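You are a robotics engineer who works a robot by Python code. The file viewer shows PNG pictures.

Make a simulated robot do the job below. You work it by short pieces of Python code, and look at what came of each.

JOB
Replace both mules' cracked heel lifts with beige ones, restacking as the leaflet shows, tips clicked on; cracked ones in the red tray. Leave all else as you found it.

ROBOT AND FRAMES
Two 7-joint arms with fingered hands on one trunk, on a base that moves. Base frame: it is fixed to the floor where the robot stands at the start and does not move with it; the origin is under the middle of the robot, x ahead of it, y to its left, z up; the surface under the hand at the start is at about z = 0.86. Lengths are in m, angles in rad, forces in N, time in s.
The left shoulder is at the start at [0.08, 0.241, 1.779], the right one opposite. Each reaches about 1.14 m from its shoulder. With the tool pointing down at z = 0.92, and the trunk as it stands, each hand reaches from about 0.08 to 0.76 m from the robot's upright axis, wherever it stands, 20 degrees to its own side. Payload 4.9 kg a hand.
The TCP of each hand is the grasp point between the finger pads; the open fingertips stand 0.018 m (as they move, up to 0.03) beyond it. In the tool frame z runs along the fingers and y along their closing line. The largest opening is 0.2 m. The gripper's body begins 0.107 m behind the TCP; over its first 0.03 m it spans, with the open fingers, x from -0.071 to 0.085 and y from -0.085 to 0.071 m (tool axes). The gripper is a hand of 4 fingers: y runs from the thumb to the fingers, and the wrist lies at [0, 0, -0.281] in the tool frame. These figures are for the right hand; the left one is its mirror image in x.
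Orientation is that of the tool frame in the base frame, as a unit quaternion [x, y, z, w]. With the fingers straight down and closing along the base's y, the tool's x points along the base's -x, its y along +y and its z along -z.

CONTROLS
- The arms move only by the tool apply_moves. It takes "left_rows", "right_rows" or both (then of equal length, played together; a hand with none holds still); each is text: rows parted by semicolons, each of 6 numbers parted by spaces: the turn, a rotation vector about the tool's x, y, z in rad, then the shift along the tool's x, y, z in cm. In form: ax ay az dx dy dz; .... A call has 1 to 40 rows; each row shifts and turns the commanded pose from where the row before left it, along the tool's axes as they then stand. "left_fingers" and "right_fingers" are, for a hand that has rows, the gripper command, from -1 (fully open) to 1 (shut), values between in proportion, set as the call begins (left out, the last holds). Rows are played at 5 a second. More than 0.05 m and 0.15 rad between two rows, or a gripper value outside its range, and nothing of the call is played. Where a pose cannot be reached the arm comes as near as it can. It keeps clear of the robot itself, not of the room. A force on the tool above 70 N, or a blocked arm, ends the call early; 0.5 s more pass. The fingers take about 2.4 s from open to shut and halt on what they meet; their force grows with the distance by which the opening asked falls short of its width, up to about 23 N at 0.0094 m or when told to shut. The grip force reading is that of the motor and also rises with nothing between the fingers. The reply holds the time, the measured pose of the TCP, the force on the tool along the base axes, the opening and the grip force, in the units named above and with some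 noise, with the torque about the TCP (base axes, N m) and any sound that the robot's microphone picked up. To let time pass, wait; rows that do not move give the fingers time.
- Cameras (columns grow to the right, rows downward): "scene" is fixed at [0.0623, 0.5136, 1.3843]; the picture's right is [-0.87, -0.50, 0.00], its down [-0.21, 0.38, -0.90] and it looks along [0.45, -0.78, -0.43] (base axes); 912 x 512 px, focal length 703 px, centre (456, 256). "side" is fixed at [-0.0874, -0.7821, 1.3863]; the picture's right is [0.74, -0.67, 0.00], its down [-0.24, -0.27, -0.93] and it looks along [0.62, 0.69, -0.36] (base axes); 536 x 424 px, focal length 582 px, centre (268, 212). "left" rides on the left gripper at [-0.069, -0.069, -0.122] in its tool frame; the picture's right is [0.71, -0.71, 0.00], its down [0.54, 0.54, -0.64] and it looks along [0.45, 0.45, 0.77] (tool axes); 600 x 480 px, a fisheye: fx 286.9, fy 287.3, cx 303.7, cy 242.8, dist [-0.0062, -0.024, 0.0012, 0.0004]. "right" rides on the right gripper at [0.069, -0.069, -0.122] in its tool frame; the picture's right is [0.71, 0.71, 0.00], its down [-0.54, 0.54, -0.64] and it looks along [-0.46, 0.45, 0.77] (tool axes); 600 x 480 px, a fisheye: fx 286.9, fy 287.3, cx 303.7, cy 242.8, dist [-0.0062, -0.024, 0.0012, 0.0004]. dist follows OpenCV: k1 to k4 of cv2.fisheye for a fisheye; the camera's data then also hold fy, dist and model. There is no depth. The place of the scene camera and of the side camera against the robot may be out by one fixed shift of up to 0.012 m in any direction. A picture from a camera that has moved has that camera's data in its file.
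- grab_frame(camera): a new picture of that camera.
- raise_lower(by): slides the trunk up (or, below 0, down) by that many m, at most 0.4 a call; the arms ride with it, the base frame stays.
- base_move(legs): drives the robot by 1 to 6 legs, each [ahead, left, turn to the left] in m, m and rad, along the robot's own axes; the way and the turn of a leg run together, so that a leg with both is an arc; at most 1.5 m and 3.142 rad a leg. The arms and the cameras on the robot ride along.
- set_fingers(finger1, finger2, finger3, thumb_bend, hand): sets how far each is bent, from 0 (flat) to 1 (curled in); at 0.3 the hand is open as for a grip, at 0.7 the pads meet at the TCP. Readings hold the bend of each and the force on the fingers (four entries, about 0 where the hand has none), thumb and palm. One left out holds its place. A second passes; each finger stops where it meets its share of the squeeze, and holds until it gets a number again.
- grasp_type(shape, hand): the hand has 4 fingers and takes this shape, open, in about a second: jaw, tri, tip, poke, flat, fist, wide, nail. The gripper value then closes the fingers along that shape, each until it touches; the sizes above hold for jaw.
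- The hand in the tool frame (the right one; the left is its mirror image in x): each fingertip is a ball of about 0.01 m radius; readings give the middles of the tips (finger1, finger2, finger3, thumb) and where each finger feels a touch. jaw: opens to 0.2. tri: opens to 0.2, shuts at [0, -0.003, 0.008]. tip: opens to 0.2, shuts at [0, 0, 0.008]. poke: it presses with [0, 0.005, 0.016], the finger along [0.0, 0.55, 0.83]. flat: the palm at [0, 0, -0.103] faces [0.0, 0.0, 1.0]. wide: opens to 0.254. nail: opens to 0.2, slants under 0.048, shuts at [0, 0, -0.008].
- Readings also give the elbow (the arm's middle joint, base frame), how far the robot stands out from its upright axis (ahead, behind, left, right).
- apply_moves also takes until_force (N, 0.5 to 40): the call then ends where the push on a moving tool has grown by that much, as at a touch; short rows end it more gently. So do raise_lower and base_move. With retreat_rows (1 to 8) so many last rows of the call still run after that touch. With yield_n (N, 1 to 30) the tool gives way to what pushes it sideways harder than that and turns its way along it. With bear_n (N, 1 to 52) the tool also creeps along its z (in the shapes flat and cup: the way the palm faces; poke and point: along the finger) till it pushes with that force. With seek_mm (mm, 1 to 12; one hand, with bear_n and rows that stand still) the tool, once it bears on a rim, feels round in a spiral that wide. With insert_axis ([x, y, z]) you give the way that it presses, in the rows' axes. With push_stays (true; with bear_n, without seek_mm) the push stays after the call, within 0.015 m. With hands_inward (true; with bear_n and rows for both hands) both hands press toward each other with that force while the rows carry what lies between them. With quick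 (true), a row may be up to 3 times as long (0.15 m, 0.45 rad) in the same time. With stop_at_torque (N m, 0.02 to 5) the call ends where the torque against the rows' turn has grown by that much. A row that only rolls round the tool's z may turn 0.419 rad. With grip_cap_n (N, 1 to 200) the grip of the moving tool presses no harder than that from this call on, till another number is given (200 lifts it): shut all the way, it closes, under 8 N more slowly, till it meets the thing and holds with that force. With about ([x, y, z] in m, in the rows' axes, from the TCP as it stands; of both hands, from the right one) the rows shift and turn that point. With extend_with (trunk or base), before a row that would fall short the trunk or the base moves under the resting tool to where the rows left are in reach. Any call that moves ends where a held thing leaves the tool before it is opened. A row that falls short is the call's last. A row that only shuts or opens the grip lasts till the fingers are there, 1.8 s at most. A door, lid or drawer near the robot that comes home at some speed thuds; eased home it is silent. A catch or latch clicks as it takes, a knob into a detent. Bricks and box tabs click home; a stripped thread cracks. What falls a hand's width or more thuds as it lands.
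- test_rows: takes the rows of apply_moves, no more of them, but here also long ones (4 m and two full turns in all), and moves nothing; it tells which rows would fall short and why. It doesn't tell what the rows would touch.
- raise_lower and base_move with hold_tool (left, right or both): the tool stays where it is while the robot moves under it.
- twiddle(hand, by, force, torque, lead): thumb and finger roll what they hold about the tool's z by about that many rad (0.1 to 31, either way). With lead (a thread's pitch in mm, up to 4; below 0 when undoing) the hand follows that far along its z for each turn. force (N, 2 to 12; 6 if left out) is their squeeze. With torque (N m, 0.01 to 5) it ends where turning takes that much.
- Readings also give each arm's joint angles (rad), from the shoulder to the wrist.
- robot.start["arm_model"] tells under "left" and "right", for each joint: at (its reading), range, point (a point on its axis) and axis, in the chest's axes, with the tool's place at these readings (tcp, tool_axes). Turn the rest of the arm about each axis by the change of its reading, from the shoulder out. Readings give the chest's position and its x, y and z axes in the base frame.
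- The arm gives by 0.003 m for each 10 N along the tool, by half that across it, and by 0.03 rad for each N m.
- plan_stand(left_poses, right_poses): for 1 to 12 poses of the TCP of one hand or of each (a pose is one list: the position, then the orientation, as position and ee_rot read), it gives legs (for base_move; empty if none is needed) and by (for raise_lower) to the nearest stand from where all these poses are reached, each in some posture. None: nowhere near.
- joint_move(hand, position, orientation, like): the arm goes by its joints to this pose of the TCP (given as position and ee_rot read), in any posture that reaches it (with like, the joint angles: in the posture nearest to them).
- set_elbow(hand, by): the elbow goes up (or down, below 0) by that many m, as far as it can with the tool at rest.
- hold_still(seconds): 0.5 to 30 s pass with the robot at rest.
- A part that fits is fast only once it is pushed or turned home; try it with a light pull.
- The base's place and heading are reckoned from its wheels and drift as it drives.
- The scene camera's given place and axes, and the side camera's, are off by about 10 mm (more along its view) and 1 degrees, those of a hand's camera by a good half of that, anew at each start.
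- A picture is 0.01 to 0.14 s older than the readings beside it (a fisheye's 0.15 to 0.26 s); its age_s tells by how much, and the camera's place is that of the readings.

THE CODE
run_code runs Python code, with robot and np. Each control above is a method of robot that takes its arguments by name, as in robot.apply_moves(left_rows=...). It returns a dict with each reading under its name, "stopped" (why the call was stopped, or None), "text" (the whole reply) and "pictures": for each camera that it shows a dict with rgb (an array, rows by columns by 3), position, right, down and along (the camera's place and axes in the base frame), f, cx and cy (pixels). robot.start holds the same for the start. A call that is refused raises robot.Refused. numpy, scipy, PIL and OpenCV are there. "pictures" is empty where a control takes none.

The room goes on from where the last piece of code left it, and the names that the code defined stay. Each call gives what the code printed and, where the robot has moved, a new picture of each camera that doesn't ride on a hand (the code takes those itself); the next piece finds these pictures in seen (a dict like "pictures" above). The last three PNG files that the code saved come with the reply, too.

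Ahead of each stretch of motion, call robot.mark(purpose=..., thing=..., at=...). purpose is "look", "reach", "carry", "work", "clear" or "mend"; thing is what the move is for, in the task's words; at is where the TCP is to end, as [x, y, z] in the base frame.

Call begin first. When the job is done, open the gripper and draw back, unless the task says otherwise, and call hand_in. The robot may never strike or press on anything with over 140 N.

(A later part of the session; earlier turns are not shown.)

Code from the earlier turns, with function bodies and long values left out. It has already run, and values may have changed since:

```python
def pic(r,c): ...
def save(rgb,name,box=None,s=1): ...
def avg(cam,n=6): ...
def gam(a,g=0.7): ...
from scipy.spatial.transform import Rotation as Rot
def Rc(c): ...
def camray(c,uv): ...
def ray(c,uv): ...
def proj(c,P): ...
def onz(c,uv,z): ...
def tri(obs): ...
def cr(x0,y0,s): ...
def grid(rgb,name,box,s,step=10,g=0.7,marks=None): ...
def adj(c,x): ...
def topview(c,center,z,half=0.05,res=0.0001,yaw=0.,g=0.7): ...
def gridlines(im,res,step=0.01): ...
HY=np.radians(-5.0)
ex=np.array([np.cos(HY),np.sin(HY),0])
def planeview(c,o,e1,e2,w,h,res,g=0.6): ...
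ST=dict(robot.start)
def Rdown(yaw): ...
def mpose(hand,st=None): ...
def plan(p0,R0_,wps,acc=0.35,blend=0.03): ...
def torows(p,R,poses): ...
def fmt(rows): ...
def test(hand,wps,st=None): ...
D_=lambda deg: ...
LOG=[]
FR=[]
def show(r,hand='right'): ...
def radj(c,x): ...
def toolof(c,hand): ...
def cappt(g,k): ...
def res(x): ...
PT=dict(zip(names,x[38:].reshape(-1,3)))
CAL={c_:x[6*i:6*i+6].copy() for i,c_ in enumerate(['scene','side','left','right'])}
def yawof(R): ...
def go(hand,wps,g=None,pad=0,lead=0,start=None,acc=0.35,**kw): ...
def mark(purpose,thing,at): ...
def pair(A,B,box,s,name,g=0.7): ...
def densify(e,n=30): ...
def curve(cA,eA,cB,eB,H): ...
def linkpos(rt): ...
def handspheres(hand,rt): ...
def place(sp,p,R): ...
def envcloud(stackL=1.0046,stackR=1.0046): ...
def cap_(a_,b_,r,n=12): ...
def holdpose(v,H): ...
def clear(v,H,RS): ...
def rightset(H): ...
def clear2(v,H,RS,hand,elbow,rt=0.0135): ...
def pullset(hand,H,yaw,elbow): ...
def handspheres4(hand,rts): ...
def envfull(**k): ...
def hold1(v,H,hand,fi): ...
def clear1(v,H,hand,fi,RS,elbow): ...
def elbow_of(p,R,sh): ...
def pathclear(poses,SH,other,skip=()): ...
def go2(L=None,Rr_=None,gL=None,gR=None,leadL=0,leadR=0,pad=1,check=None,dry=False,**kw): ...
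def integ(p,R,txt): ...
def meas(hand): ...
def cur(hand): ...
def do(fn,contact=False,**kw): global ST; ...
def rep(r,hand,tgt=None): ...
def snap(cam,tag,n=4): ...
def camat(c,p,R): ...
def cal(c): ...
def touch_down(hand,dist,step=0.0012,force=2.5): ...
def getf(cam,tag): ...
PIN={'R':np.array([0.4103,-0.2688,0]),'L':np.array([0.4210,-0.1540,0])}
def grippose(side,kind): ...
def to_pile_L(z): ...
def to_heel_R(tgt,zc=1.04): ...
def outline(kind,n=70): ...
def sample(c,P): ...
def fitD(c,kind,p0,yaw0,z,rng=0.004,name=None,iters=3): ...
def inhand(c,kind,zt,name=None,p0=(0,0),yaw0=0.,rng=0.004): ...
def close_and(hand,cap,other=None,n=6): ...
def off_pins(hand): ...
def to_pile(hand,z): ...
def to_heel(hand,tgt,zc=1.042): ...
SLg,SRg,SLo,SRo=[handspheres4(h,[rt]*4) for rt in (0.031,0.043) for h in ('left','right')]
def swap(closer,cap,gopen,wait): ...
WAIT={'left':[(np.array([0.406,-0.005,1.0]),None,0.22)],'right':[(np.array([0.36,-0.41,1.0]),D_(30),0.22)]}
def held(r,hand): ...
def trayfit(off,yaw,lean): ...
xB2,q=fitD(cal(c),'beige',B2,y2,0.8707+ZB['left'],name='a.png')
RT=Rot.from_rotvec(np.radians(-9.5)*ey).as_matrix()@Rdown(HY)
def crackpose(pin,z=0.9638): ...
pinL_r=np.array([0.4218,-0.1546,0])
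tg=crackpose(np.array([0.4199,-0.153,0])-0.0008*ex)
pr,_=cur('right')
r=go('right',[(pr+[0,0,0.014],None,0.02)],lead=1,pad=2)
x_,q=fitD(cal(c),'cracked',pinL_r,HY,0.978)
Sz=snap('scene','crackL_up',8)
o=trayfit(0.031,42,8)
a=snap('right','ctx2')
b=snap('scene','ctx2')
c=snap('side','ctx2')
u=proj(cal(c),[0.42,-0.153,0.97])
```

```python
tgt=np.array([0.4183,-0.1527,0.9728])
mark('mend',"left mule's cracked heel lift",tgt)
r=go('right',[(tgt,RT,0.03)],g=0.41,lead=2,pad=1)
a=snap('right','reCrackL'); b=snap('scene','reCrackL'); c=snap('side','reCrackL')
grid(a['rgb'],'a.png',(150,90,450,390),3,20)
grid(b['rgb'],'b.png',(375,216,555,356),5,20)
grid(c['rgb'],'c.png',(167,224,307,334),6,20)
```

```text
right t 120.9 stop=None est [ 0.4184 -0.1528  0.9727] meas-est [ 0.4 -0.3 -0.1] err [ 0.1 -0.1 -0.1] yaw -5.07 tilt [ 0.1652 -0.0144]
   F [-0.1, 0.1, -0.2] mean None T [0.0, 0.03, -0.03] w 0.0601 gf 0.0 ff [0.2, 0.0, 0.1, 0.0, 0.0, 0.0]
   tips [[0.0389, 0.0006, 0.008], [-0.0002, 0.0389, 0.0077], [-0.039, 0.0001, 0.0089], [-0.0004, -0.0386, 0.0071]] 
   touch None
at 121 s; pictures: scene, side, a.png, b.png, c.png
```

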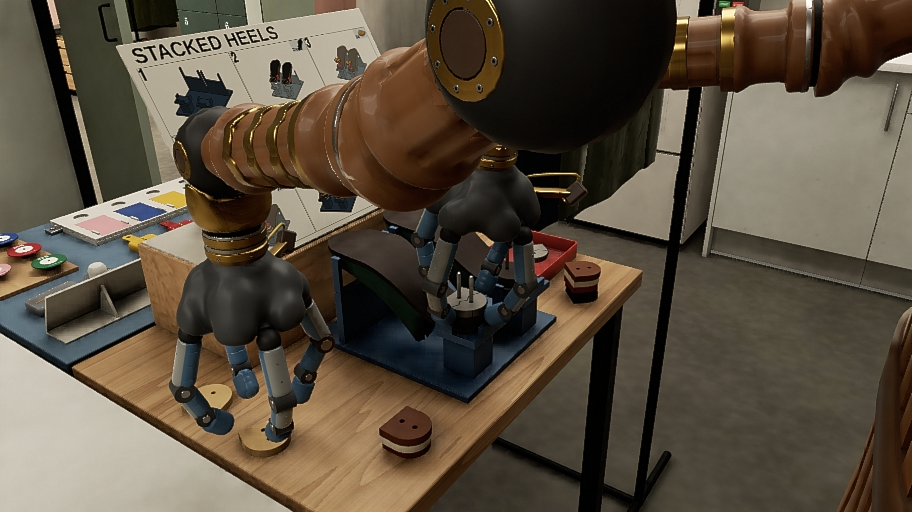

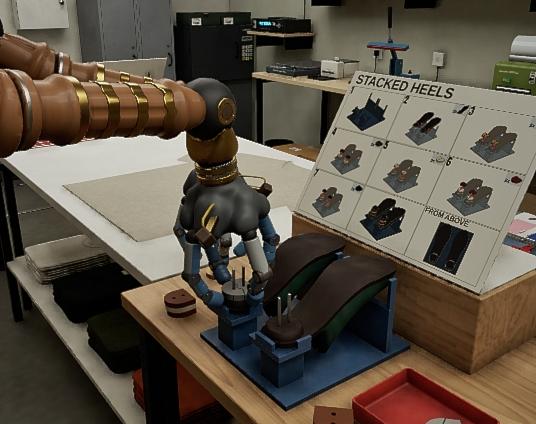

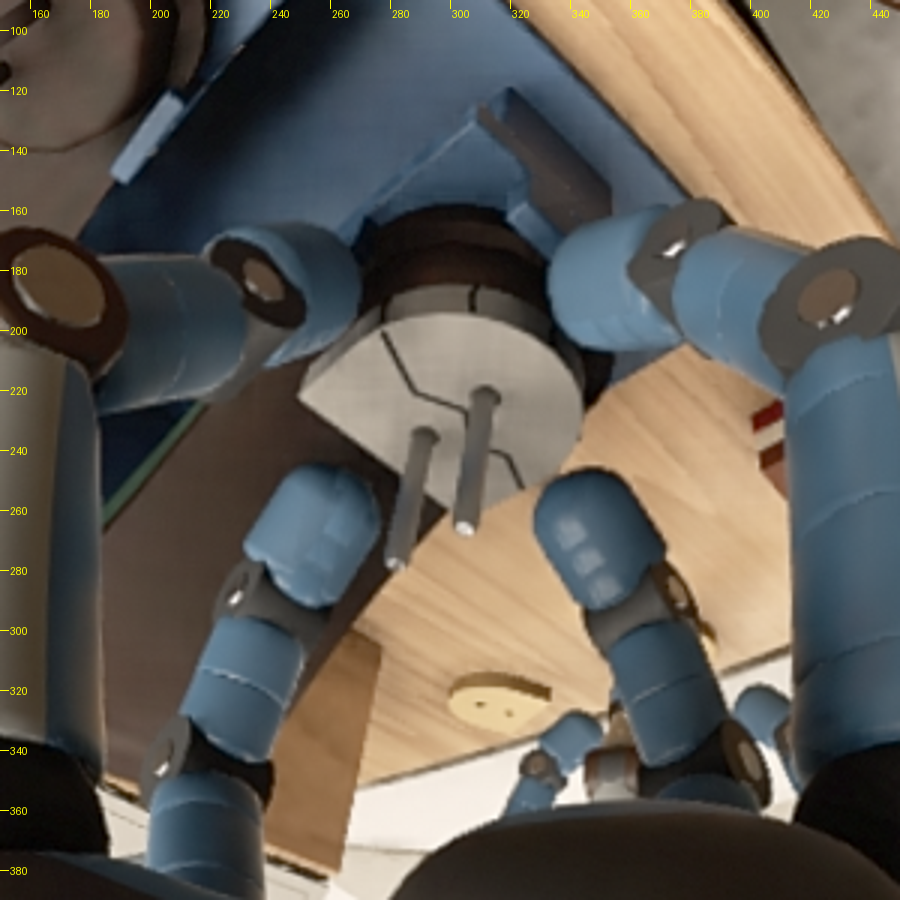

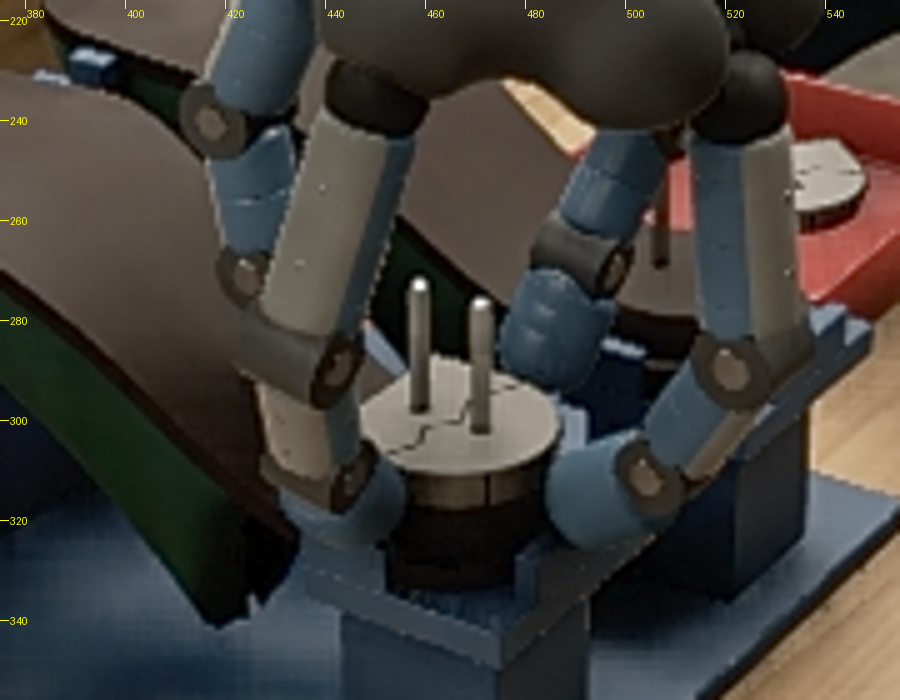

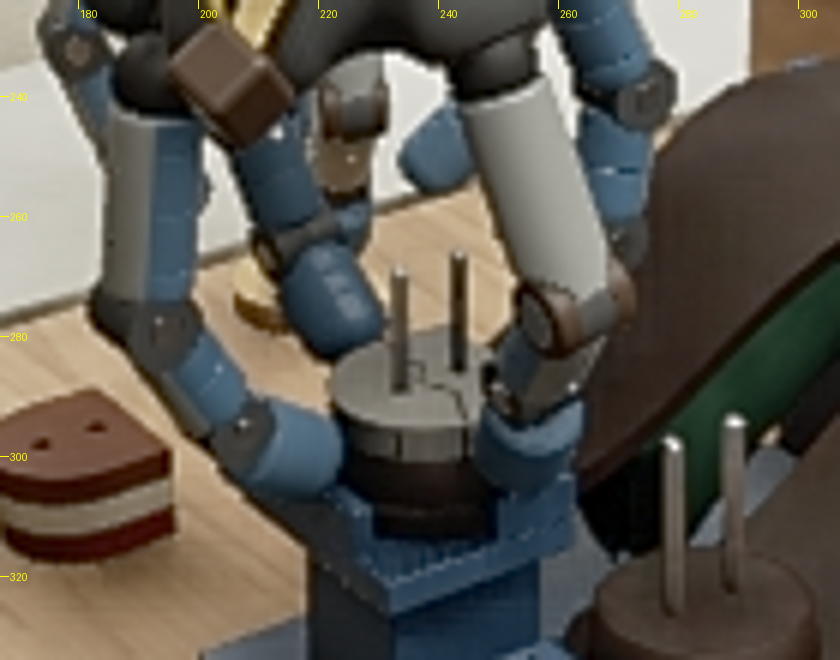

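```python
mark('mend',"left mule's cracked heel lift",[0.4183,-0.1527,0.972])
p,R=cur('right')
rows=[np.r_[0,0,0,100*R.T@[0,0,-0.0007]]]+[np.zeros(6)]*5
r=do(robot.apply_moves,contact=True,right_rows=fmt(rows),right_fingers=1.0,grip_cap_n=9); rep(r,'right')
r=do(robot.set_fingers,hand='right',finger1=0.585,finger3=0.585); rep(r,'right')
a=snap('right','reCrackL2',2); b=snap('scene','reCrackL2',2); c=snap('side','reCrackL2',2)
grid(a['rgb'],'a.png',(150,90,450,390),3,20)
grid(b['rgb'],'b.png',(375,216,555,356),5,20)
grid(c['rgb'],'c.png',(167,224,307,334),6,20)
```

```text
right t 122.6 stop=None est [ 0.4184 -0.1528  0.972 ] meas-est [-0.7 -0.9  0.1] err None yaw -5.07 tilt [ 0.1652 -0.0144]
   F [-2.8, -0.8, 1.3] mean [-1.89, -0.06, 1.08] T [0.0, 0.06, 0.03] w 0.0463 gf 9.3 ff [7.4, 8.3, 6.4, 0.1, 8.7, 0.0]
   tips [[0.0362, -0.0001, 0.0079], [0.0008, 0.0342, 0.0083], [-0.0292, -0.0003, 0.0068], [-0.0005, -0.0329, 0.0084]] 
   touch [[0.0306, 0.0001, 0.013], [-0.0001, 0.0248, 0.0078], [-0.0228, 0.0011, 0.0108], [-0.0005, -0.0257, 0.0082]]
right t 123.5 stop=None est [ 0.4184 -0.1528  0.972 ] meas-est [ 0.2 -0.   0.8] err None yaw -5.07 tilt [ 0.1652 -0.0144]
   F [-1.7, -1.4, 0.3] mean [-1.92, -0.7, 1.13] T [0.04, 0.0, -0.02] w 0.0363 gf 7.4 ff [0.0, 6.8, 0.0, 0.0, 7.9, 0.0]
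   tips [[0.0388, 0.0001, 0.0081], [0.0012, 0.0337, 0.008], [-0.0336, 0.0, 0.008], [0.0004, -0.032, 0.0082]] 
   touch [None, [-0.0002, 0.0273, 0.0074], None, [-0.0014, -0.0248, 0.0081]]
at 124 s; pictures: scene, side, a.png, b.png, c.png
```

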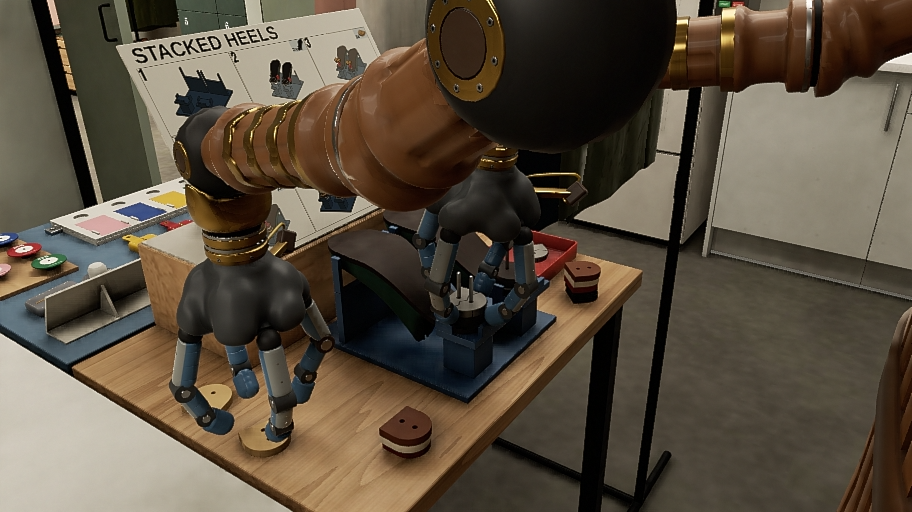

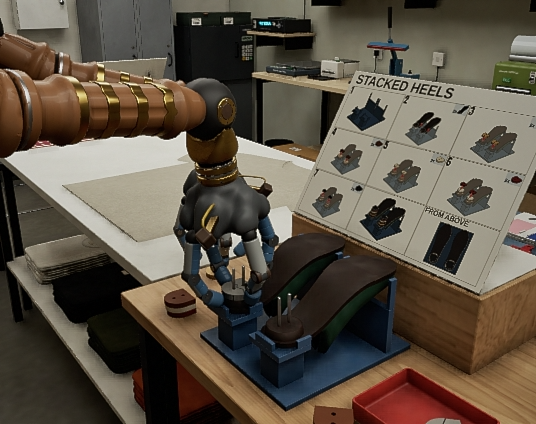

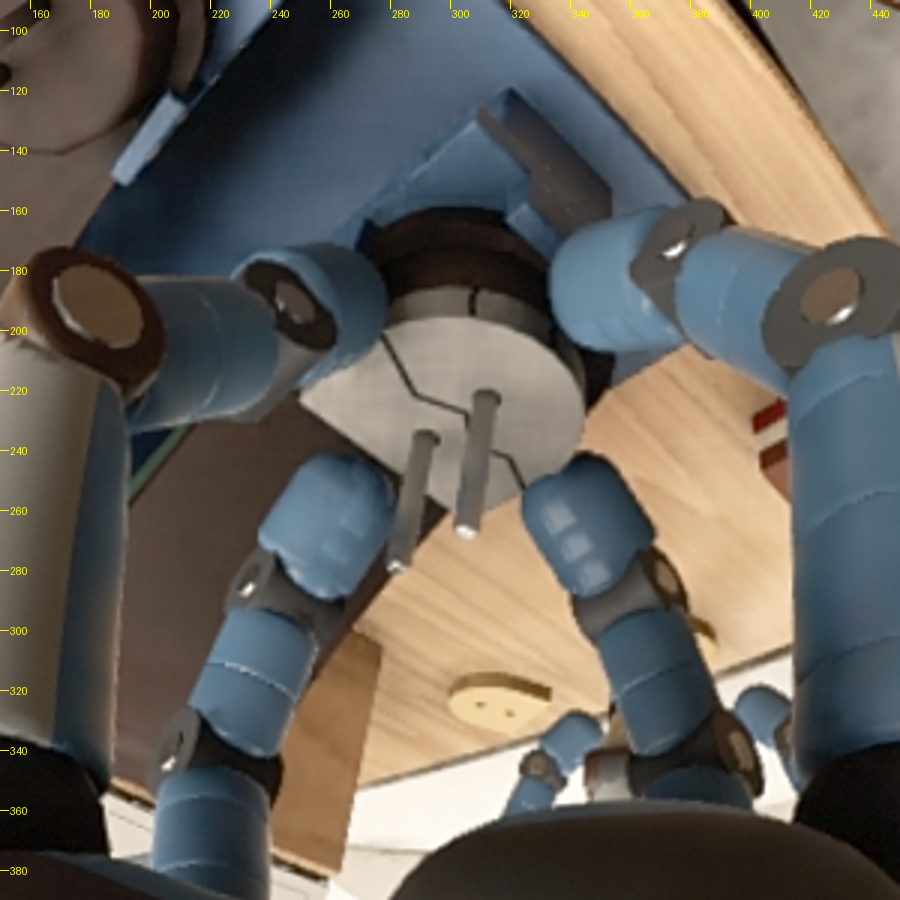

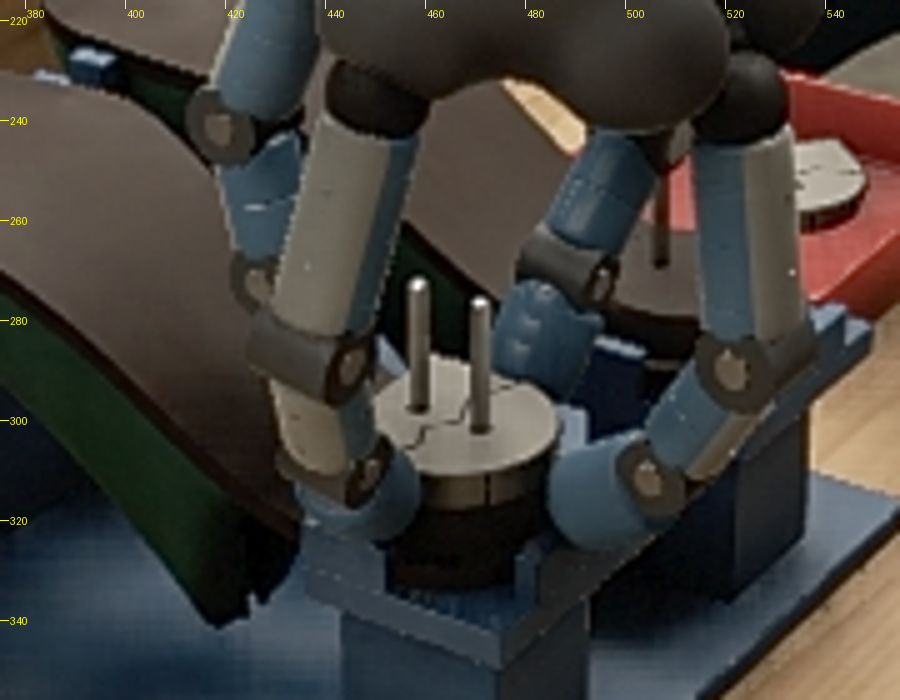

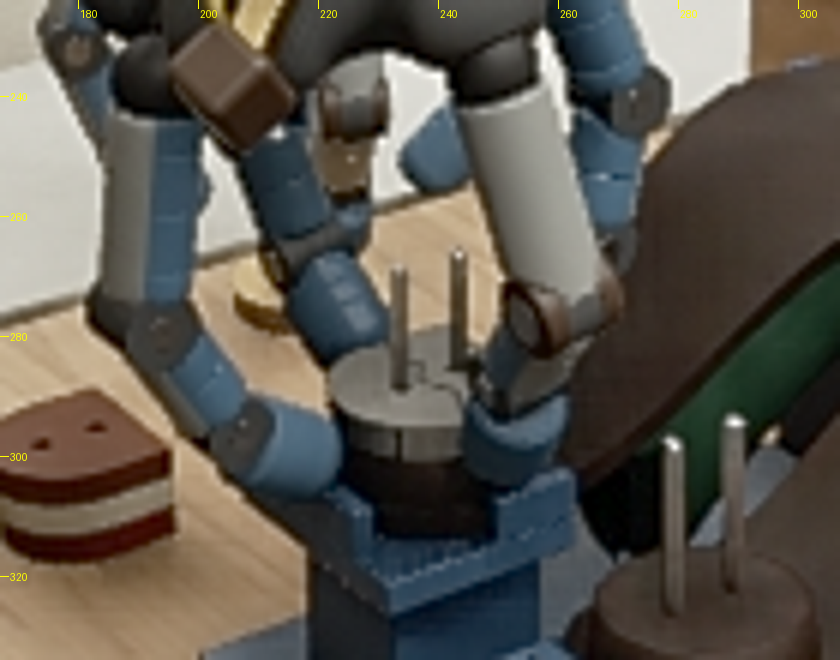

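```python
tf=trayfit(0.031,42,8); print(tf)
zT,ox,dp,pT,RTr=tf
p,R=cur('right')
def slerpR(A,B,t): return Rot.from_rotvec(t*Rot.from_matrix(B@A.T).as_rotvec()).as_matrix()@A
wR=[(np.array([p[0],p[1],0.985]),None,0.025,0.004),(np.array([p[0],p[1],1.044]),None,0.05,0.012),(np.array([0.425,-0.33,1.046]),slerpR(R,RTr,0.6),0.2,0.04),(pT+[-0.004,0.0,0.085],RTr,0.18,0.03),(pT+[0,0,0.025],None,0.14),(pT+[0,0,0.0045],None,0.05)]
go2(None,wR,check=(SLo,SRg),dry=True)
# where did the first lift land
sd=snap('side','tray1',2); sc_=snap('scene','tray1',2)
print([ (kw.keys(), r['right_position'], r['right_ee_rot']) for kw,r in LOG if abs(r['clock']-110)<0.2])
print(np.degrees(yawof(RTr)),RTr)
```

```text
(0.885, 0, 0.036, array([ 0.4796, -0.4349,  0.8929]), array([[-0.7427, -0.6695,  0.0086],
       [-0.6622,  0.7363,  0.1389],
       [-0.0993,  0.0975, -0.9903]]))
rows 24 hand-hand [113, 115, 116, 118, 117, 118, 119, 121, 125, 140, 170, 200, 229, 256, 276, 294, 314, 329, 336, 339, 342, 344, 345, 345]
env [(35, -6), (35, -6), (35, -6), (35, -6), (35, -6), (35, -1), (35, 6), (35, 15), (35, 21), (35, 25), (35, 28), (35, 25), (35, 26), (35, 27), (35, 29), (35, 40), (35, 51), (35, 57), (35, 48), (35, 26), (35, 16), (35, 10), (35, 6), (35, 6)]
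every row is in reach
[(dict_keys(['left_rows', 'left_fingers', 'right_rows']), [0.4767, -0.4954, 0.8941], [0.408, 0.91, -0.065, 0.025])]
42.28008816745214 [[-0.7427 -0.6695  0.0086]
 [-0.6622  0.7363  0.1389]
 [-0.0993  0.0975 -0.9903]]
at 124 s; pictures: scene, side
```

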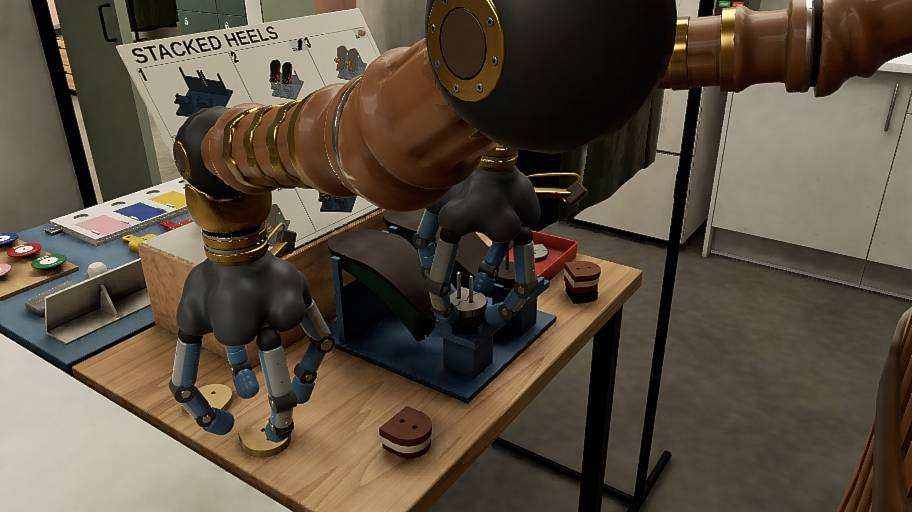

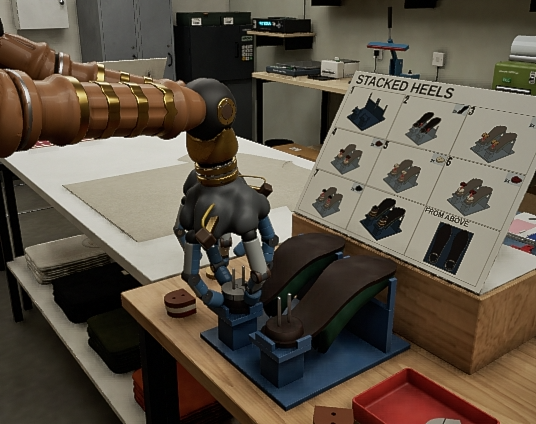

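```python
mark('carry',"left mule's cracked heel lift",wR[-1][0])
r=go('right',wR,pad=1)
print(r.get('heard'))
a=snap('right','trayL',2)
grid(a['rgb'],'a.png',(100,40,500,440),2.2,20)
```

```text
right t 128.5 stop=None est [ 0.48   -0.4355  0.8968] meas-est [ 0.5 -0.8 -0.6] err [ 0.4 -0.6 -0.6] yaw 42.21 tilt [0.0086 0.137 ]
   F [-0.3, -0.5, 0.1] mean None T [-0.01, -0.02, 0.04] w 0.0355 gf 7.2 ff [0.0, 7.1, 0.0, 0.0, 7.1, 0.1]
   tips [[0.0388, 0.0001, 0.0081], [0.0002, 0.0351, 0.0074], [-0.0353, 0.0002, 0.0083], [-0.0002, -0.0309, 0.0071]] 
   touch [None, [-0.0012, 0.0286, 0.0086], None, [-0.001, -0.0239, 0.0086]]
None
at 129 s; pictures: scene, side, a.png
```

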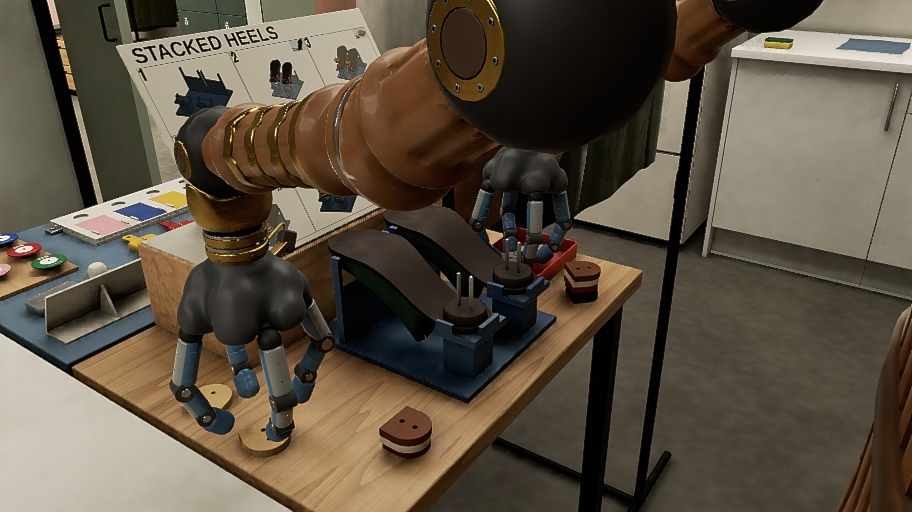

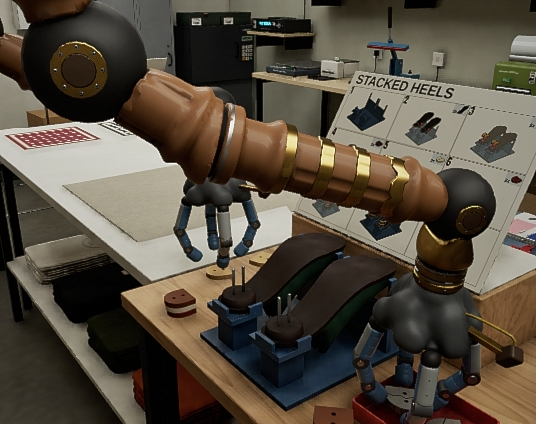

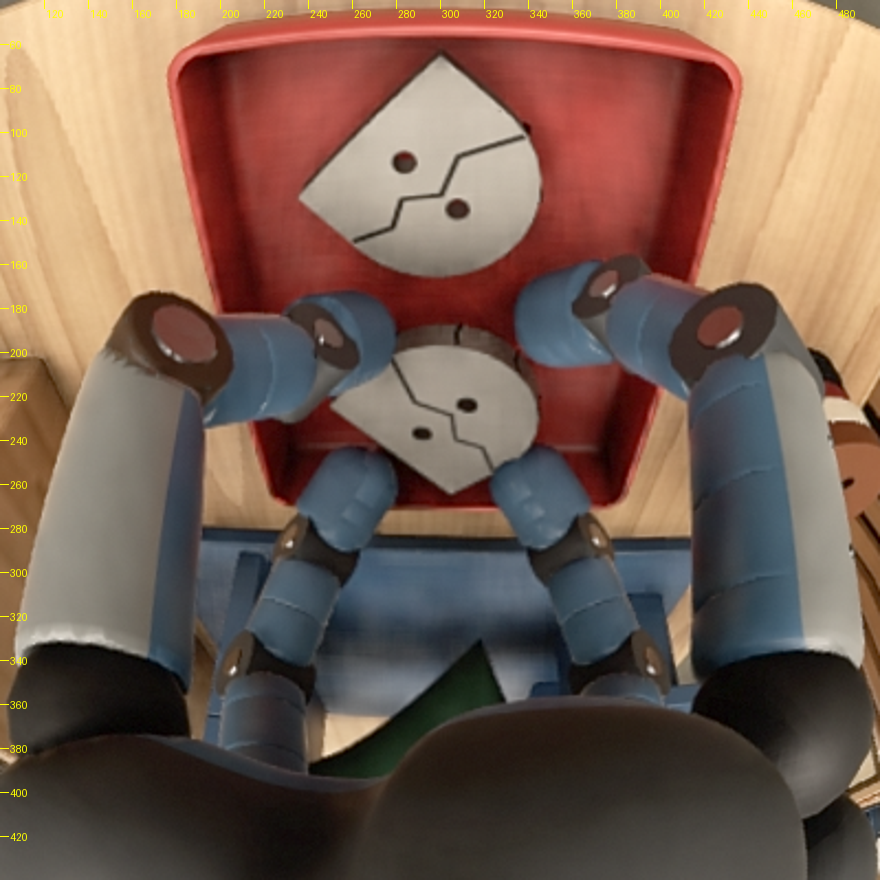

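```python
print(WAIT); print(PT); print(CAL)
sc_=snap('scene','bare2',8); sd=snap('side','bare2',8)
for cam,c,box,s,nm in (('scene',sc_,(440,235,540,335),8,'a.png'),('side',sd,(215,255,315,345),8,'b.png')):
    P=np.array([PIN[k]+sg*0.009*ex+[0,0,z] for k in 'LR' for sg in (1,-1) for z in (0.999,0.955)])
    grid(c['rgb'],nm,box,s,10,marks=proj(cal(c),P))
print([(f['cam'],f['tag']) for f in FR])
```

```text
{'left': [(array([ 0.406, -0.005,  1.   ]), None, 0.22)], 'right': [(array([ 0.36, -0.41,  1.  ]), array([[-0.866, -0.5  ,  0.   ],
       [-0.5  ,  0.866,  0.   ],
       [ 0.   ,  0.   , -1.   ]]), 0.22)]}
{'B1hr': array([0.6606, 0.0466, 0.8706]), 'B1hf': array([0.6555, 0.0639, 0.8707]), 'B1c1': array([0.6751, 0.0831, 0.8706]), 'B1c2': array([0.6276, 0.0693, 0.8706]), 'B2hr': array([0.5292, 0.0332, 0.8706]), 'B2hf': array([0.5156, 0.0214, 0.8708]), 'B2c1': array([ 0.5211, -0.0051,  0.8708]), 'B2c2': array([0.4893, 0.0316, 0.8706]), 'tLp': array([ 0.4437, -0.1338,  1.0044]), 'tLm': array([ 0.4413, -0.1752,  1.0047]), 'tRp': array([ 0.4336, -0.2504,  1.0046]), 'tRm': array([ 0.4305, -0.2909,  1.0045]), 'bNp': array([ 0.3854, -0.0939,  0.869 ]), 'bNm': array([ 0.3645, -0.3219,  0.8692]), 'bFp': array([ 0.6382, -0.1163,  0.869 ]), 'bFm': array([ 0.6171, -0.3455,  0.8691]), 'TNm': array([ 0.3002, -0.5418,  0.8606]), 'TNp': array([0.3632, 0.133 , 0.8608]), 'TFp': array([0.8775, 0.0869, 0.861 ]), 'XNm': array([ 0.6281, -0.4457,  0.861 ]), 'XNmt': array([ 0.6257, -0.4455,  0.9896]), 'Lfl': array([ 0.6679, -0.0218,  0.9949]), 'Lfr': array([ 0.6305, -0.4406,  0.9946]), 'Ltl': array([ 0.82 , -0.036,  1.255]), 'tr1': array([ 0.4142, -0.5339,  0.8888]), 'tr2': array([ 0.5284, -0.5399,  0.8889]), 'tr3': array([ 0.5375, -0.3961,  0.8889]), 'tr4': array([ 0.423 , -0.3885,  0.889 ]),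 'postLp': array([ 0.5913, -0.1202,  0.9981]), 'postLm': array([ 0.5817, -0.2178,  0.9979]), 'postRp': array([ 0.5798, -0.2356,  0.9979]), 'postRm': array([ 0.5706, -0.3328,  0.9977])}
{'scene': array([ 0.0066, -0.0099,  0.0027, -0.0067,  0.0018,  0.0097]), 'side': array([ 0.0048, -0.004 , -0.0077,  0.0115, -0.0003, -0.0007]), 'left': array([-0.0059,  0.0001,  0.0072, -0.0024,  0.0028,  0.0146]), 'right': array([ 0.002 ,  0.0017, -0.0171,  0.0061, -0.0019, -0.0024])}
[('right', 'start'), ('left', 'start'), ('right', 'hoverR'), ('scene', 'hoverR'), ('side', 'hoverR'), ('right', 'atTipR'), ('scene', 'atTipR'), ('side', 'atTipR'), ('right', 'gripTipR'), ('scene', 'gripTipR'), ('side', 'gripTipR'), ('right', 'pullTipR'), ('scene', 'pullTipR'), ('side', 'pullTipR'), ('left', 'holdR_hover'), ('right', 'holdR_hover'), ('scene', 'holdR'), ('side', 'holdR'), ('left', 'holdR'), ('right', 'gripTipR2'), ('scene', 'gripTipR2'), ('side', 'gripTipR2'), ('right', 'pullTipR2'), ('scene', 'pullTipR2'), ('side', 'pullTipR2'), ('right', 'upTipR'), ('scene', 'upTipR'), ('side', 'upTipR'), ('right', 'parkTipR'), ('right', 'hoverTipL'), ('scene', 'hoverTipL'), ('side', 'hoverTipL'), ('right', 'gripTipL'), ('right', 'upTipL'), ('scene', 'upTipL'), ('side', 'upTipL'), ('right', 'parkTipL'), ('left', 'hoverRedL'), ('scene', 'hoverRedL'), ('side', 'hoverRedL'), ('right', 'parkedTipL'), ('left', 'preRedL'), ('left', 'gripRedL'), ('scene', 'gripRedL'), ('left', 'upRedL'), ('scene', 'upRedL'), ('side', 'upRedL'), ('right', 'preRedR'), ('left', 'parkRedL'), ('right', 'gripRedR'), ('left', 'overRedL'), ('left', 'preCreamL'), ('right', 'parkRedR'), ('left', 'gripCreamL'), ('right', 'overRedR'), ('right', 'preCreamR'), ('left', 'parkCreamL'), ('right', 'gripCreamR'), ('left', 'overCreamL'), ('left', 'preBrownL'),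 ('right', 'parkCreamR'), ('left', 'gripBrownL'), ('right', 'overCreamR'), ('right', 'preBrownR'), ('left', 'parkBrownL'), ('right', 'gripBrownR'), ('left', 'overBrownL'), ('right', 'parkBrownR'), ('left', 'hoverB2'), ('scene', 'bare'), ('side', 'bare'), ('right', 'preCrackR'), ('left', 'preB2'), ('scene', 'crackR_touch'), ('side', 'crackR_touch'), ('right', 'preCrackR2'), ('right', 'gripCrackR'), ('left', 'gripB2'), ('scene', 'crackR_grip'), ('side', 'crackR_grip'), ('right', 'upCrackR'), ('scene', 'crackR_up'), ('side', 'crackR_up'), ('right', 'trayR'), ('left', 'waitB2'), ('scene', 'dropped'), ('left', 'dropped'), ('right', 'trayR'), ('left', 'hoverB2b'), ('right', 'preCrackL'), ('right', 'gripCrackL'), ('right', 'upCrackL'), ('scene', 'crackL_up'), ('right', 'ctx2'), ('scene', 'ctx2'), ('side', 'ctx2'), ('right', 'reCrackL'), ('scene', 'reCrackL'), ('side', 'reCrackL'), ('right', 'reCrackL2'), ('scene', 'reCrackL2'), ('side', 'reCrackL2'), ('side', 'tray1'), ('scene', 'tray1'), ('right', 'trayL'), ('scene', 'bare2'), ('side', 'bare2')]
at 129 s; pictures: a.png, b.png
```

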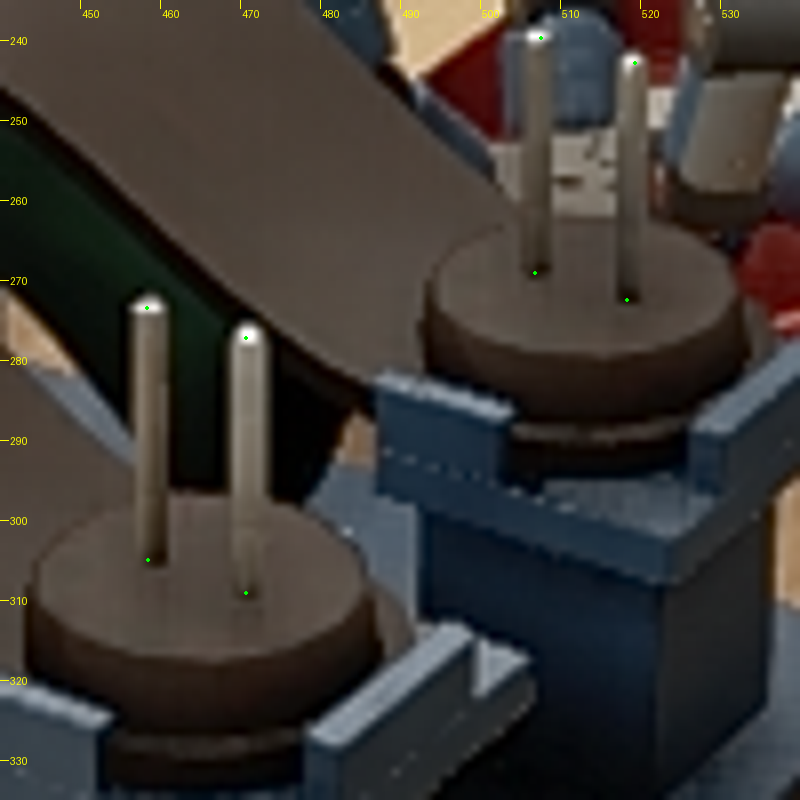

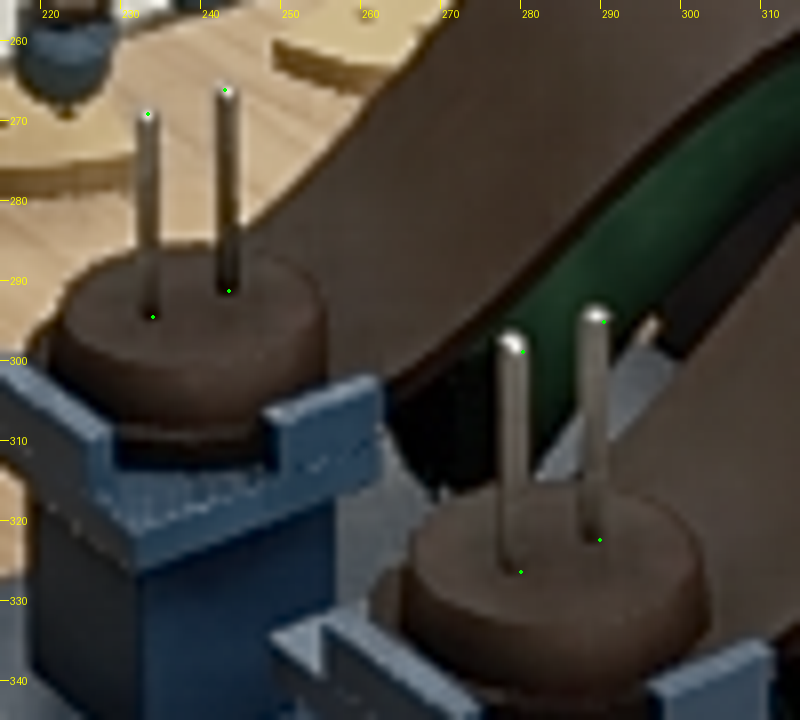

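```python
def hil(c,uv,rad=2.6):
    im=c['rgb'].astype(float).min(2); u,v=uv
    for _ in range(4):
        yy,xx=np.mgrid[int(v)-5:int(v)+6,int(u)-5:int(u)+6]; w=im[yy,xx]; m=np.hypot(xx+0.5-u,yy+0.5-v)<rad
        w=np.clip(w-0.5*w[m].max(),0,None)*m; u=(w*(xx+0.5)).sum()/w.sum(); v=(w*(yy+0.5)).sum()/w.sum()
    return np.array([u,v]),im[yy,xx][m].max()
def pintops(sc,sd,side,pr=True):
    out=[]
    for sg in (1,-1):
        P0=PIN[side]+sg*0.009*ex+[0,0,0.9995]; obs=[];mx=[]
        for c in (sc,sd):
            cc=cal(c); uv,m=hil(c,proj(cc,P0)); obs.append((cc,uv)); mx.append(int(m))
        P,res=tri(obs); out.append(P)
        if pr: print('  ',side,sg,np.round(P,4),res,mx,[np.round(o[1],2) for o in obs])
    mid=(out[0]+out[1])/2; d=out[0]-out[1]
    print(side,'mid',np.round(mid,4),'vs PIN',np.round(1000*(mid-PIN[side])[:2],2),'len %.1f yaw %.1f'%(1000*np.linalg.norm(d[:2]),np.degrees(np.arctan2(d[1],d[0]))))
    return mid
for tag in ('bare','bare2'):
    print(tag)
    for s_ in 'LR': pintops(getf('scene',tag),getf('side',tag),s_)
```

```text
bare
   L 1 [ 0.4308 -0.1532  0.9998] [np.float64(0.2), np.float64(0.2)] [253, 240] [array([458.13, 273.06]), array([243.17, 265.5 ])]
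   L -1 [ 0.4128 -0.1518  0.9999] [np.float64(0.2), np.float64(0.2)] [248, 221] [array([470.75, 276.8 ]), array([233.55, 268.54])]
L mid [ 0.4218 -0.1525  0.9999] vs PIN [0.18 0.24] len 18.1 yaw -4.4
   R 1 [ 0.4197 -0.2698  0.9991] [np.float64(0.1), np.float64(0.1)] [244, 223] [array([507.96, 239.65]), array([289.96, 295.33])]
   R -1 [ 0.4017 -0.2676  0.9994] [np.float64(0.2), np.float64(0.2)] [172, 252] [array([519.74, 242.98]), array([279.61, 298.58])]
R mid [ 0.4107 -0.2687  0.9993] vs PIN [-0.66  0.47] len 18.2 yaw -6.9
bare2
   L 1 [ 0.4307 -0.1542  0.9987] [np.float64(0.1), np.float64(0.1)] [219, 206] [array([458.54, 273.5 ]), array([243.5 , 266.41])]
   L -1 [ 0.4126 -0.1524  0.9992] [np.float64(0.0), np.float64(0.0)] [244, 198] [array([471.02, 276.95]), array([233.61, 269.23])]
L mid [ 0.4216 -0.1533  0.999 ] vs PIN [ 0.03 -0.54] len 18.2 yaw -5.5
   R 1 [ 0.4204 -0.2685  0.9997] [np.float64(0.2), np.float64(0.2)] [255, 228] [array([507.06, 239.5 ]), array([289.66, 294.5 ])]
   R -1 [ 0.4023 -0.2664  0.9999] [np.float64(0.1), np.float64(0.1)] [213, 235] [array([518.89, 242.71]), array([279.2 , 297.93])]
R mid [ 0.4114 -0.2675  0.9998] vs PIN [-0.04  1.74] len 18.3 yaw -6.6
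at 129 s; pictures: none, as the robot has not moved
```

```python
PIN0={k:v.copy() for k,v in PIN.items()}
PIN['L']=np.array([0.4216,-0.1533,0]); PIN['R']=np.array([0.4114,-0.2675,0]); PYAW={'L':-5.3,'R':-6.6}
c=snap('left','hoverB2c',4)
print(xB2)
x,q=fitD(cal(c),'beige',xB2[:2],xB2[2],0.8707+0.001,name='a.png'); print(x,np.degrees(x[2]),q)
x,q=fitD(cal(c),'beige',xB2[:2],xB2[2],0.8707); print(x,np.degrees(x[2]),q)
grid(c['rgb'],'b.png',(100,40,500,440),2.2,20)
for kw,r in LOG:
    if 84<r['clock']<107 and 'left_rows' in kw:
        print(r['clock'],r['left_position'],r['left_wrist_force'],r['left_grip_width'],r['left_finger forces'],'\n    ',r['left_fingertips'],'\n    ',r.get('left_touch'))
P_,N_=outline('beige'); print(P_.min(0),P_.max(0))
```

```text
[ 0.5495  0.073  -0.4563  1.0036]
[ 0.5494  0.0731 -0.4586  1.003 ] -26.27456476391983 (64, 57, 0.1)
[ 0.5492  0.0736 -0.4574  1.0095] -26.20557707930397 (64, 55, 0.12)
85.2 [0.4173, 0.0043, 0.9597] [0.7, -0.5, 0.0] 0.0659 [0.0, 0.0, 0.1, 0.1, 0.1, 0.1] 
     [[-0.0439, 0.0002, 0.0091], [-0.0017, 0.0436, 0.0079], [0.0434, 0.0008, 0.0076], [-0.0012, -0.0428, 0.0081]] 
     None
89.5 [0.5257, 0.0302, 0.925] [1.7, 0.1, -0.6] 0.0659 [0.1, 0.0, 0.0, 0.1, 0.0, 0.1] 
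     [[-0.0439, 0.0002, 0.0091], [-0.0017, 0.0436, 0.0079], [0.0434, 0.0008, 0.0076], [-0.0012, -0.0428, 0.0081]] 
     None
94.5 [0.5252, 0.0267, 0.881] [0.3, 0.7, 0.0] 0.066 [0.1, 0.0, 0.0, 0.0, 0.0, 0.1] 
     [[-0.0439, 0.0002, 0.0091], [-0.0017, 0.0436, 0.0079], [0.0434, 0.0008, 0.0076], [-0.0012, -0.0428, 0.0081]] 
     None
99.9 [0.5241, 0.0275, 0.8798] [-0.3, 1.0, 0.8] 0.0466 [7.6, 7.2, 8.3, 0.0, 7.0, 0.0] 
     [[-0.0315, -0.0004, 0.0069], [-0.0004, 0.0329, 0.0081], [0.0309, 0.0009, 0.0078], [0.0007, -0.0325, 0.008]] 
     [[-0.025, 0.0, 0.0098], [-0.0007, 0.026, 0.0094], [0.0241, 0.0009, 0.0102], [-0.0012, -0.0244, 0.0097]]
105.8 [0.4954, 0.0438, 0.9654] [-1.0, -0.6, -0.3] 0.0303 [0.0, 0.0, 0.0, 0.0, 0.0, 0.0] 
     [[-0.0245, -0.0007, 0.0082], [-0.0004, 0.0246, 0.0074], [0.0215, 0.0004, 0.0082], [-0.0002, -0.0251, 0.0082]] 
     None
[-0.0266 -0.026 ] [0.0222 0.026 ]
at 129 s; pictures: a.png, b.png
```

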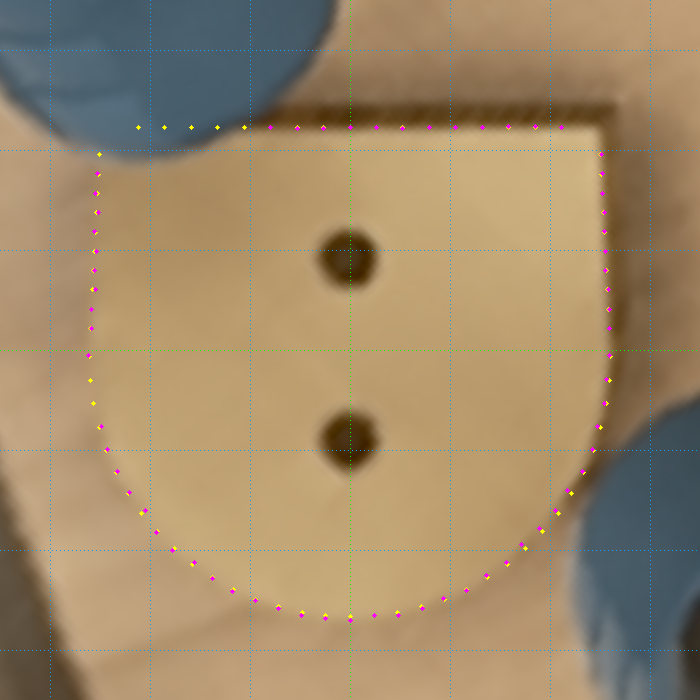

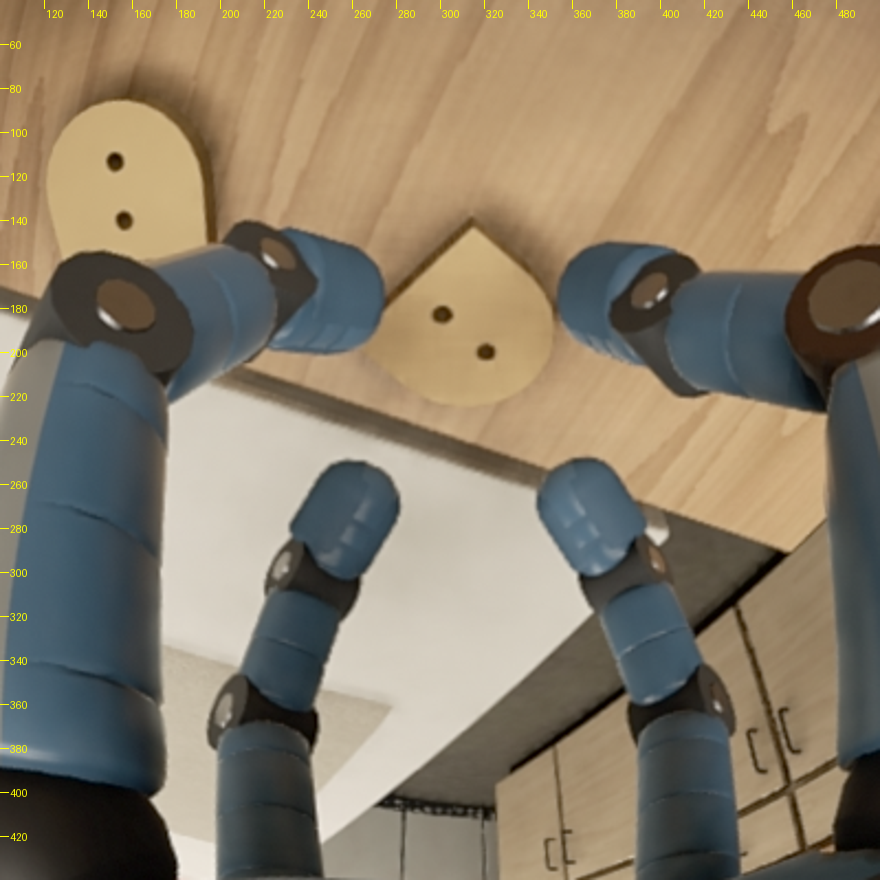

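```python
for kw,r in LOG:
    for h in ('left','right'):
        t=r.get(h+'_touch')
        if not t: continue
        ff=r[h+'_finger forces']; ff=[ff[0],ff[1],ff[2],ff[4]]
        for i,(q,tp) in enumerate(zip(t,r[h+'_fingertips'])):
            if q is None: continue
            d=np.array(q)-np.array(tp)
            if d[2]>0.004: print('%.1f'%r['clock'],h,r[h+'_shape'],i,'F',ff[i],'tip',tp,'d',np.round(1000*d,1),'|d| %.1f'%(1000*np.linalg.norm(d)),'z',r[h+'_position'][2],'W',r[h+'_wrist_force'])
print()
for kw,r in LOG:
    for h in ('left','right'):
        if h+'_rows' in kw and r[h+'_position'][2]<0.889: print('%.1f'%r['clock'],h,r[h+'_position'],r[h+'_wrist_force'],r[h+'_finger forces'],r.get(h+'_touch'),[t[2] for t in r[h+'_fingertips']])
# side contacts: distance vs force
D=[]
for kw,r in LOG:
    for h in ('left','right'):
        t=r.get(h+'_touch')
        if not t: continue
        ff=r[h+'_finger forces']; ff=[ff[0],ff[1],ff[2],ff[4]]
        for i,(q,tp) in enumerate(zip(t,r[h+'_fingertips'])):
            if q is None: continue
            d=np.array(q)-np.array(tp)
            if abs(d[2])<0.002: D.append((ff[i],1000*np.linalg.norm(d[:2]),1000*d[2],1000*tp[2]))
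D=np.array(D)
for lo,hi in ((0,3),(3,6),(6,10),(10,13),(13,30)):
    m=(D[:,0]>=lo)&(D[:,0]<hi)
    if m.any(): print(lo,hi,m.sum(),D[m].mean(0),D[m].std(0))
```

```text
15.2 left fingers 1 F 2.1 tip [0.0024, 0.1101, 0.0076] d [-6.3  8.8  8.6] |d| 13.8 z 1.0566 W [-1.1, 1.3, 2.8]
16.5 left fingers 1 F 7.0 tip [0.0059, 0.1091, 0.0085] d [-4.7  8.9  7.6] |d| 12.6 z 1.0507 W [-2.3, 0.5, 6.9]
17.8 left fingers 1 F 14.4 tip [0.0131, 0.1099, 0.0071] d [-5.6  2.9  5. ] |d| 8.0 z 1.0436 W [-6.1, 2.4, 11.7]
20.1 left fingers 1 F 14.1 tip [0.0131, 0.1099, 0.0071] d [-6.   1.5  5. ] |d| 8.0 z 1.044 W [-4.8, 1.9, 10.1]
53.8 left jaw 1 F 0.6 tip [-0.0005, 0.0414, 0.0081] d [ 0.6 -2.2 10.5] |d| 10.7 z 0.8803 W [0.2, 0.2, 0.4]
94.5 right jaw 2 F 14.9 tip [-0.0401, -0.0003, 0.0067] d [ 1.4  0.5 11.9] |d| 12.0 z 0.9767 W [-2.1, 0.3, 14.5]
96.3 right jaw 0 F 0.3 tip [0.0412, -0.001, 0.0073] d [-2.6  1.9 10.8] |d| 11.3 z 0.973 W [-0.3, -0.2, 0.8]
99.9 right jaw 0 F 7.3 tip [0.0333, -0.0004, 0.0078] d [-2.4  0.6  8.1] |d| 8.5 z 0.9747 W [-2.1, -0.2, 6.0]
99.9 right jaw 2 F 8.0 tip [-0.0252, -0.0003, 0.0065] d [2.8 0.4 8.9] |d| 9.3 z 0.9747 W [-2.1, -0.2, 6.0]
116.4 right jaw 0 F 1.0 tip [0.0389, 0.0006, 0.008] d [-1.4 -1.2 10.3] |d| 10.5 z 0.9717 W [-0.5, -0.9, 1.3]
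122.6 right jaw 0 F 7.4 tip [0.0362, -0.0001, 0.0079] d [-5.6  0.2  5.1] |d| 7.6 z 0.9726 W [-2.8, -0.8, 1.3]
122.6 right jaw 2 F 6.4 tip [-0.0292, -0.0003, 0.0068] d [6.4 1.4 4. ] |d| 7.7 z 0.9726 W [-2.8, -0.8, 1.3]

25.6 right [0.3589, -0.414, 0.8848] [0.2, -0.6, -0.9] [15.0, 15.1, 15.8, 0.0, 15.2, 0.1] [[0.0221, 0.0002, 0.0076], [-0.0016, 0.0224, 0.0068], [-0.0216, -0.0003, 0.0073], [0.0009, -0.021, 0.0085]] [0.0062, 0.0068, 0.0069, 0.0075]
27.7 right [0.36, -0.4124, 0.8782] [-0.6, -0.1, -0.5] [15.0, 15.1, 15.9, 0.1, 15.7, 0.1] [[0.0223, 0.0003, 0.0084], [-0.0006, 0.0218, 0.0071], [-0.0218, 0.0001, 0.0067], [-0.0005, -0.0219, 0.0082]] [0.0062, 0.0069, 0.0069, 0.0075]
43.5 right [0.3597, -0.4129, 0.8856] [-0.9, 0.2, 0.7] [15.1, 14.8, 16.1, 0.0, 12.1, 0.0] [[0.0219, 0.0012, 0.0081], [0.0001, 0.0213, 0.0067], [-0.0217, 0.0011, 0.0061], [0.0003, -0.0207, 0.0065]] [0.0079, 0.0062, 0.0071, 0.0076]
52.2 left [0.4066, -0.0005, 0.8804] [0.1, -1.2, 0.9] [8.9, 9.0, 6.7, 0.0, 9.9, 0.0] [[-0.0244, 0.0, 0.0077], [-0.0007, 0.0228, 0.0082], [0.0205, 0.001, 0.0077], [-0.0004, -0.0232, 0.0089]] [0.0081, 0.0076, 0.0082, 0.0085]
53.8 left [0.4065, -0.0005, 0.8803] [0.2, 0.2, 0.4] [0.0, 0.6, 0.2, 0.1, 0.0, 0.1] [None, [0.0001, 0.0392, 0.0186], None, None] [0.0074, 0.0081, 0.0091, 0.0083]
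67.1 left [0.4055, 0.0007, 0.8864] [-0.8, 0.3, -1.0] [7.5, 11.0, 6.1, 0.1, 10.2, 0.0] [[-0.0237, -0.0001, 0.0075], [-0.0013, 0.0242, 0.0076], [0.0226, 0.0017, 0.0082], [-0.0006, -0.0224, 0.0084]] [0.0086, 0.0087, 0.0072, 0.0084]
94.5 left [0.5252, 0.0267, 0.881] [0.3, 0.7, 0.0] [0.1, 0.0, 0.0, 0.0, 0.0, 0.1] None [0.0091, 0.0079, 0.0076, 0.0081]
99.9 left [0.5241, 0.0275, 0.8798] [-0.3, 1.0, 0.8] [7.6, 7.2, 8.3, 0.0, 7.0, 0.0] [[-0.025, 0.0, 0.0098], [-0.0007, 0.026, 0.0094], [0.0241, 0.0009, 0.0102], [-0.0012, -0.0244, 0.0097]] [0.0069, 0.0081, 0.0078, 0.008]
3 6 5 [5.22   7.7928 0.6    8.48  ] [0.4792 0.3681 0.555  1.5118]
6 10 66 [7.9667 7.2352 0.0758 8.1061] [0.9699 0.7481 0.7011 0.7051]
10 13 9 [11.5444  7.0076 -0.7333  7.7   ] [0.7559 0.5205 0.3621 0.5538]
13 30 56 [14.8286  6.7819  0.3071  7.3696] [0.6829 0.7997 0.5014 0.5284]
at 129 s; pictures: none, as the robot has not moved
```

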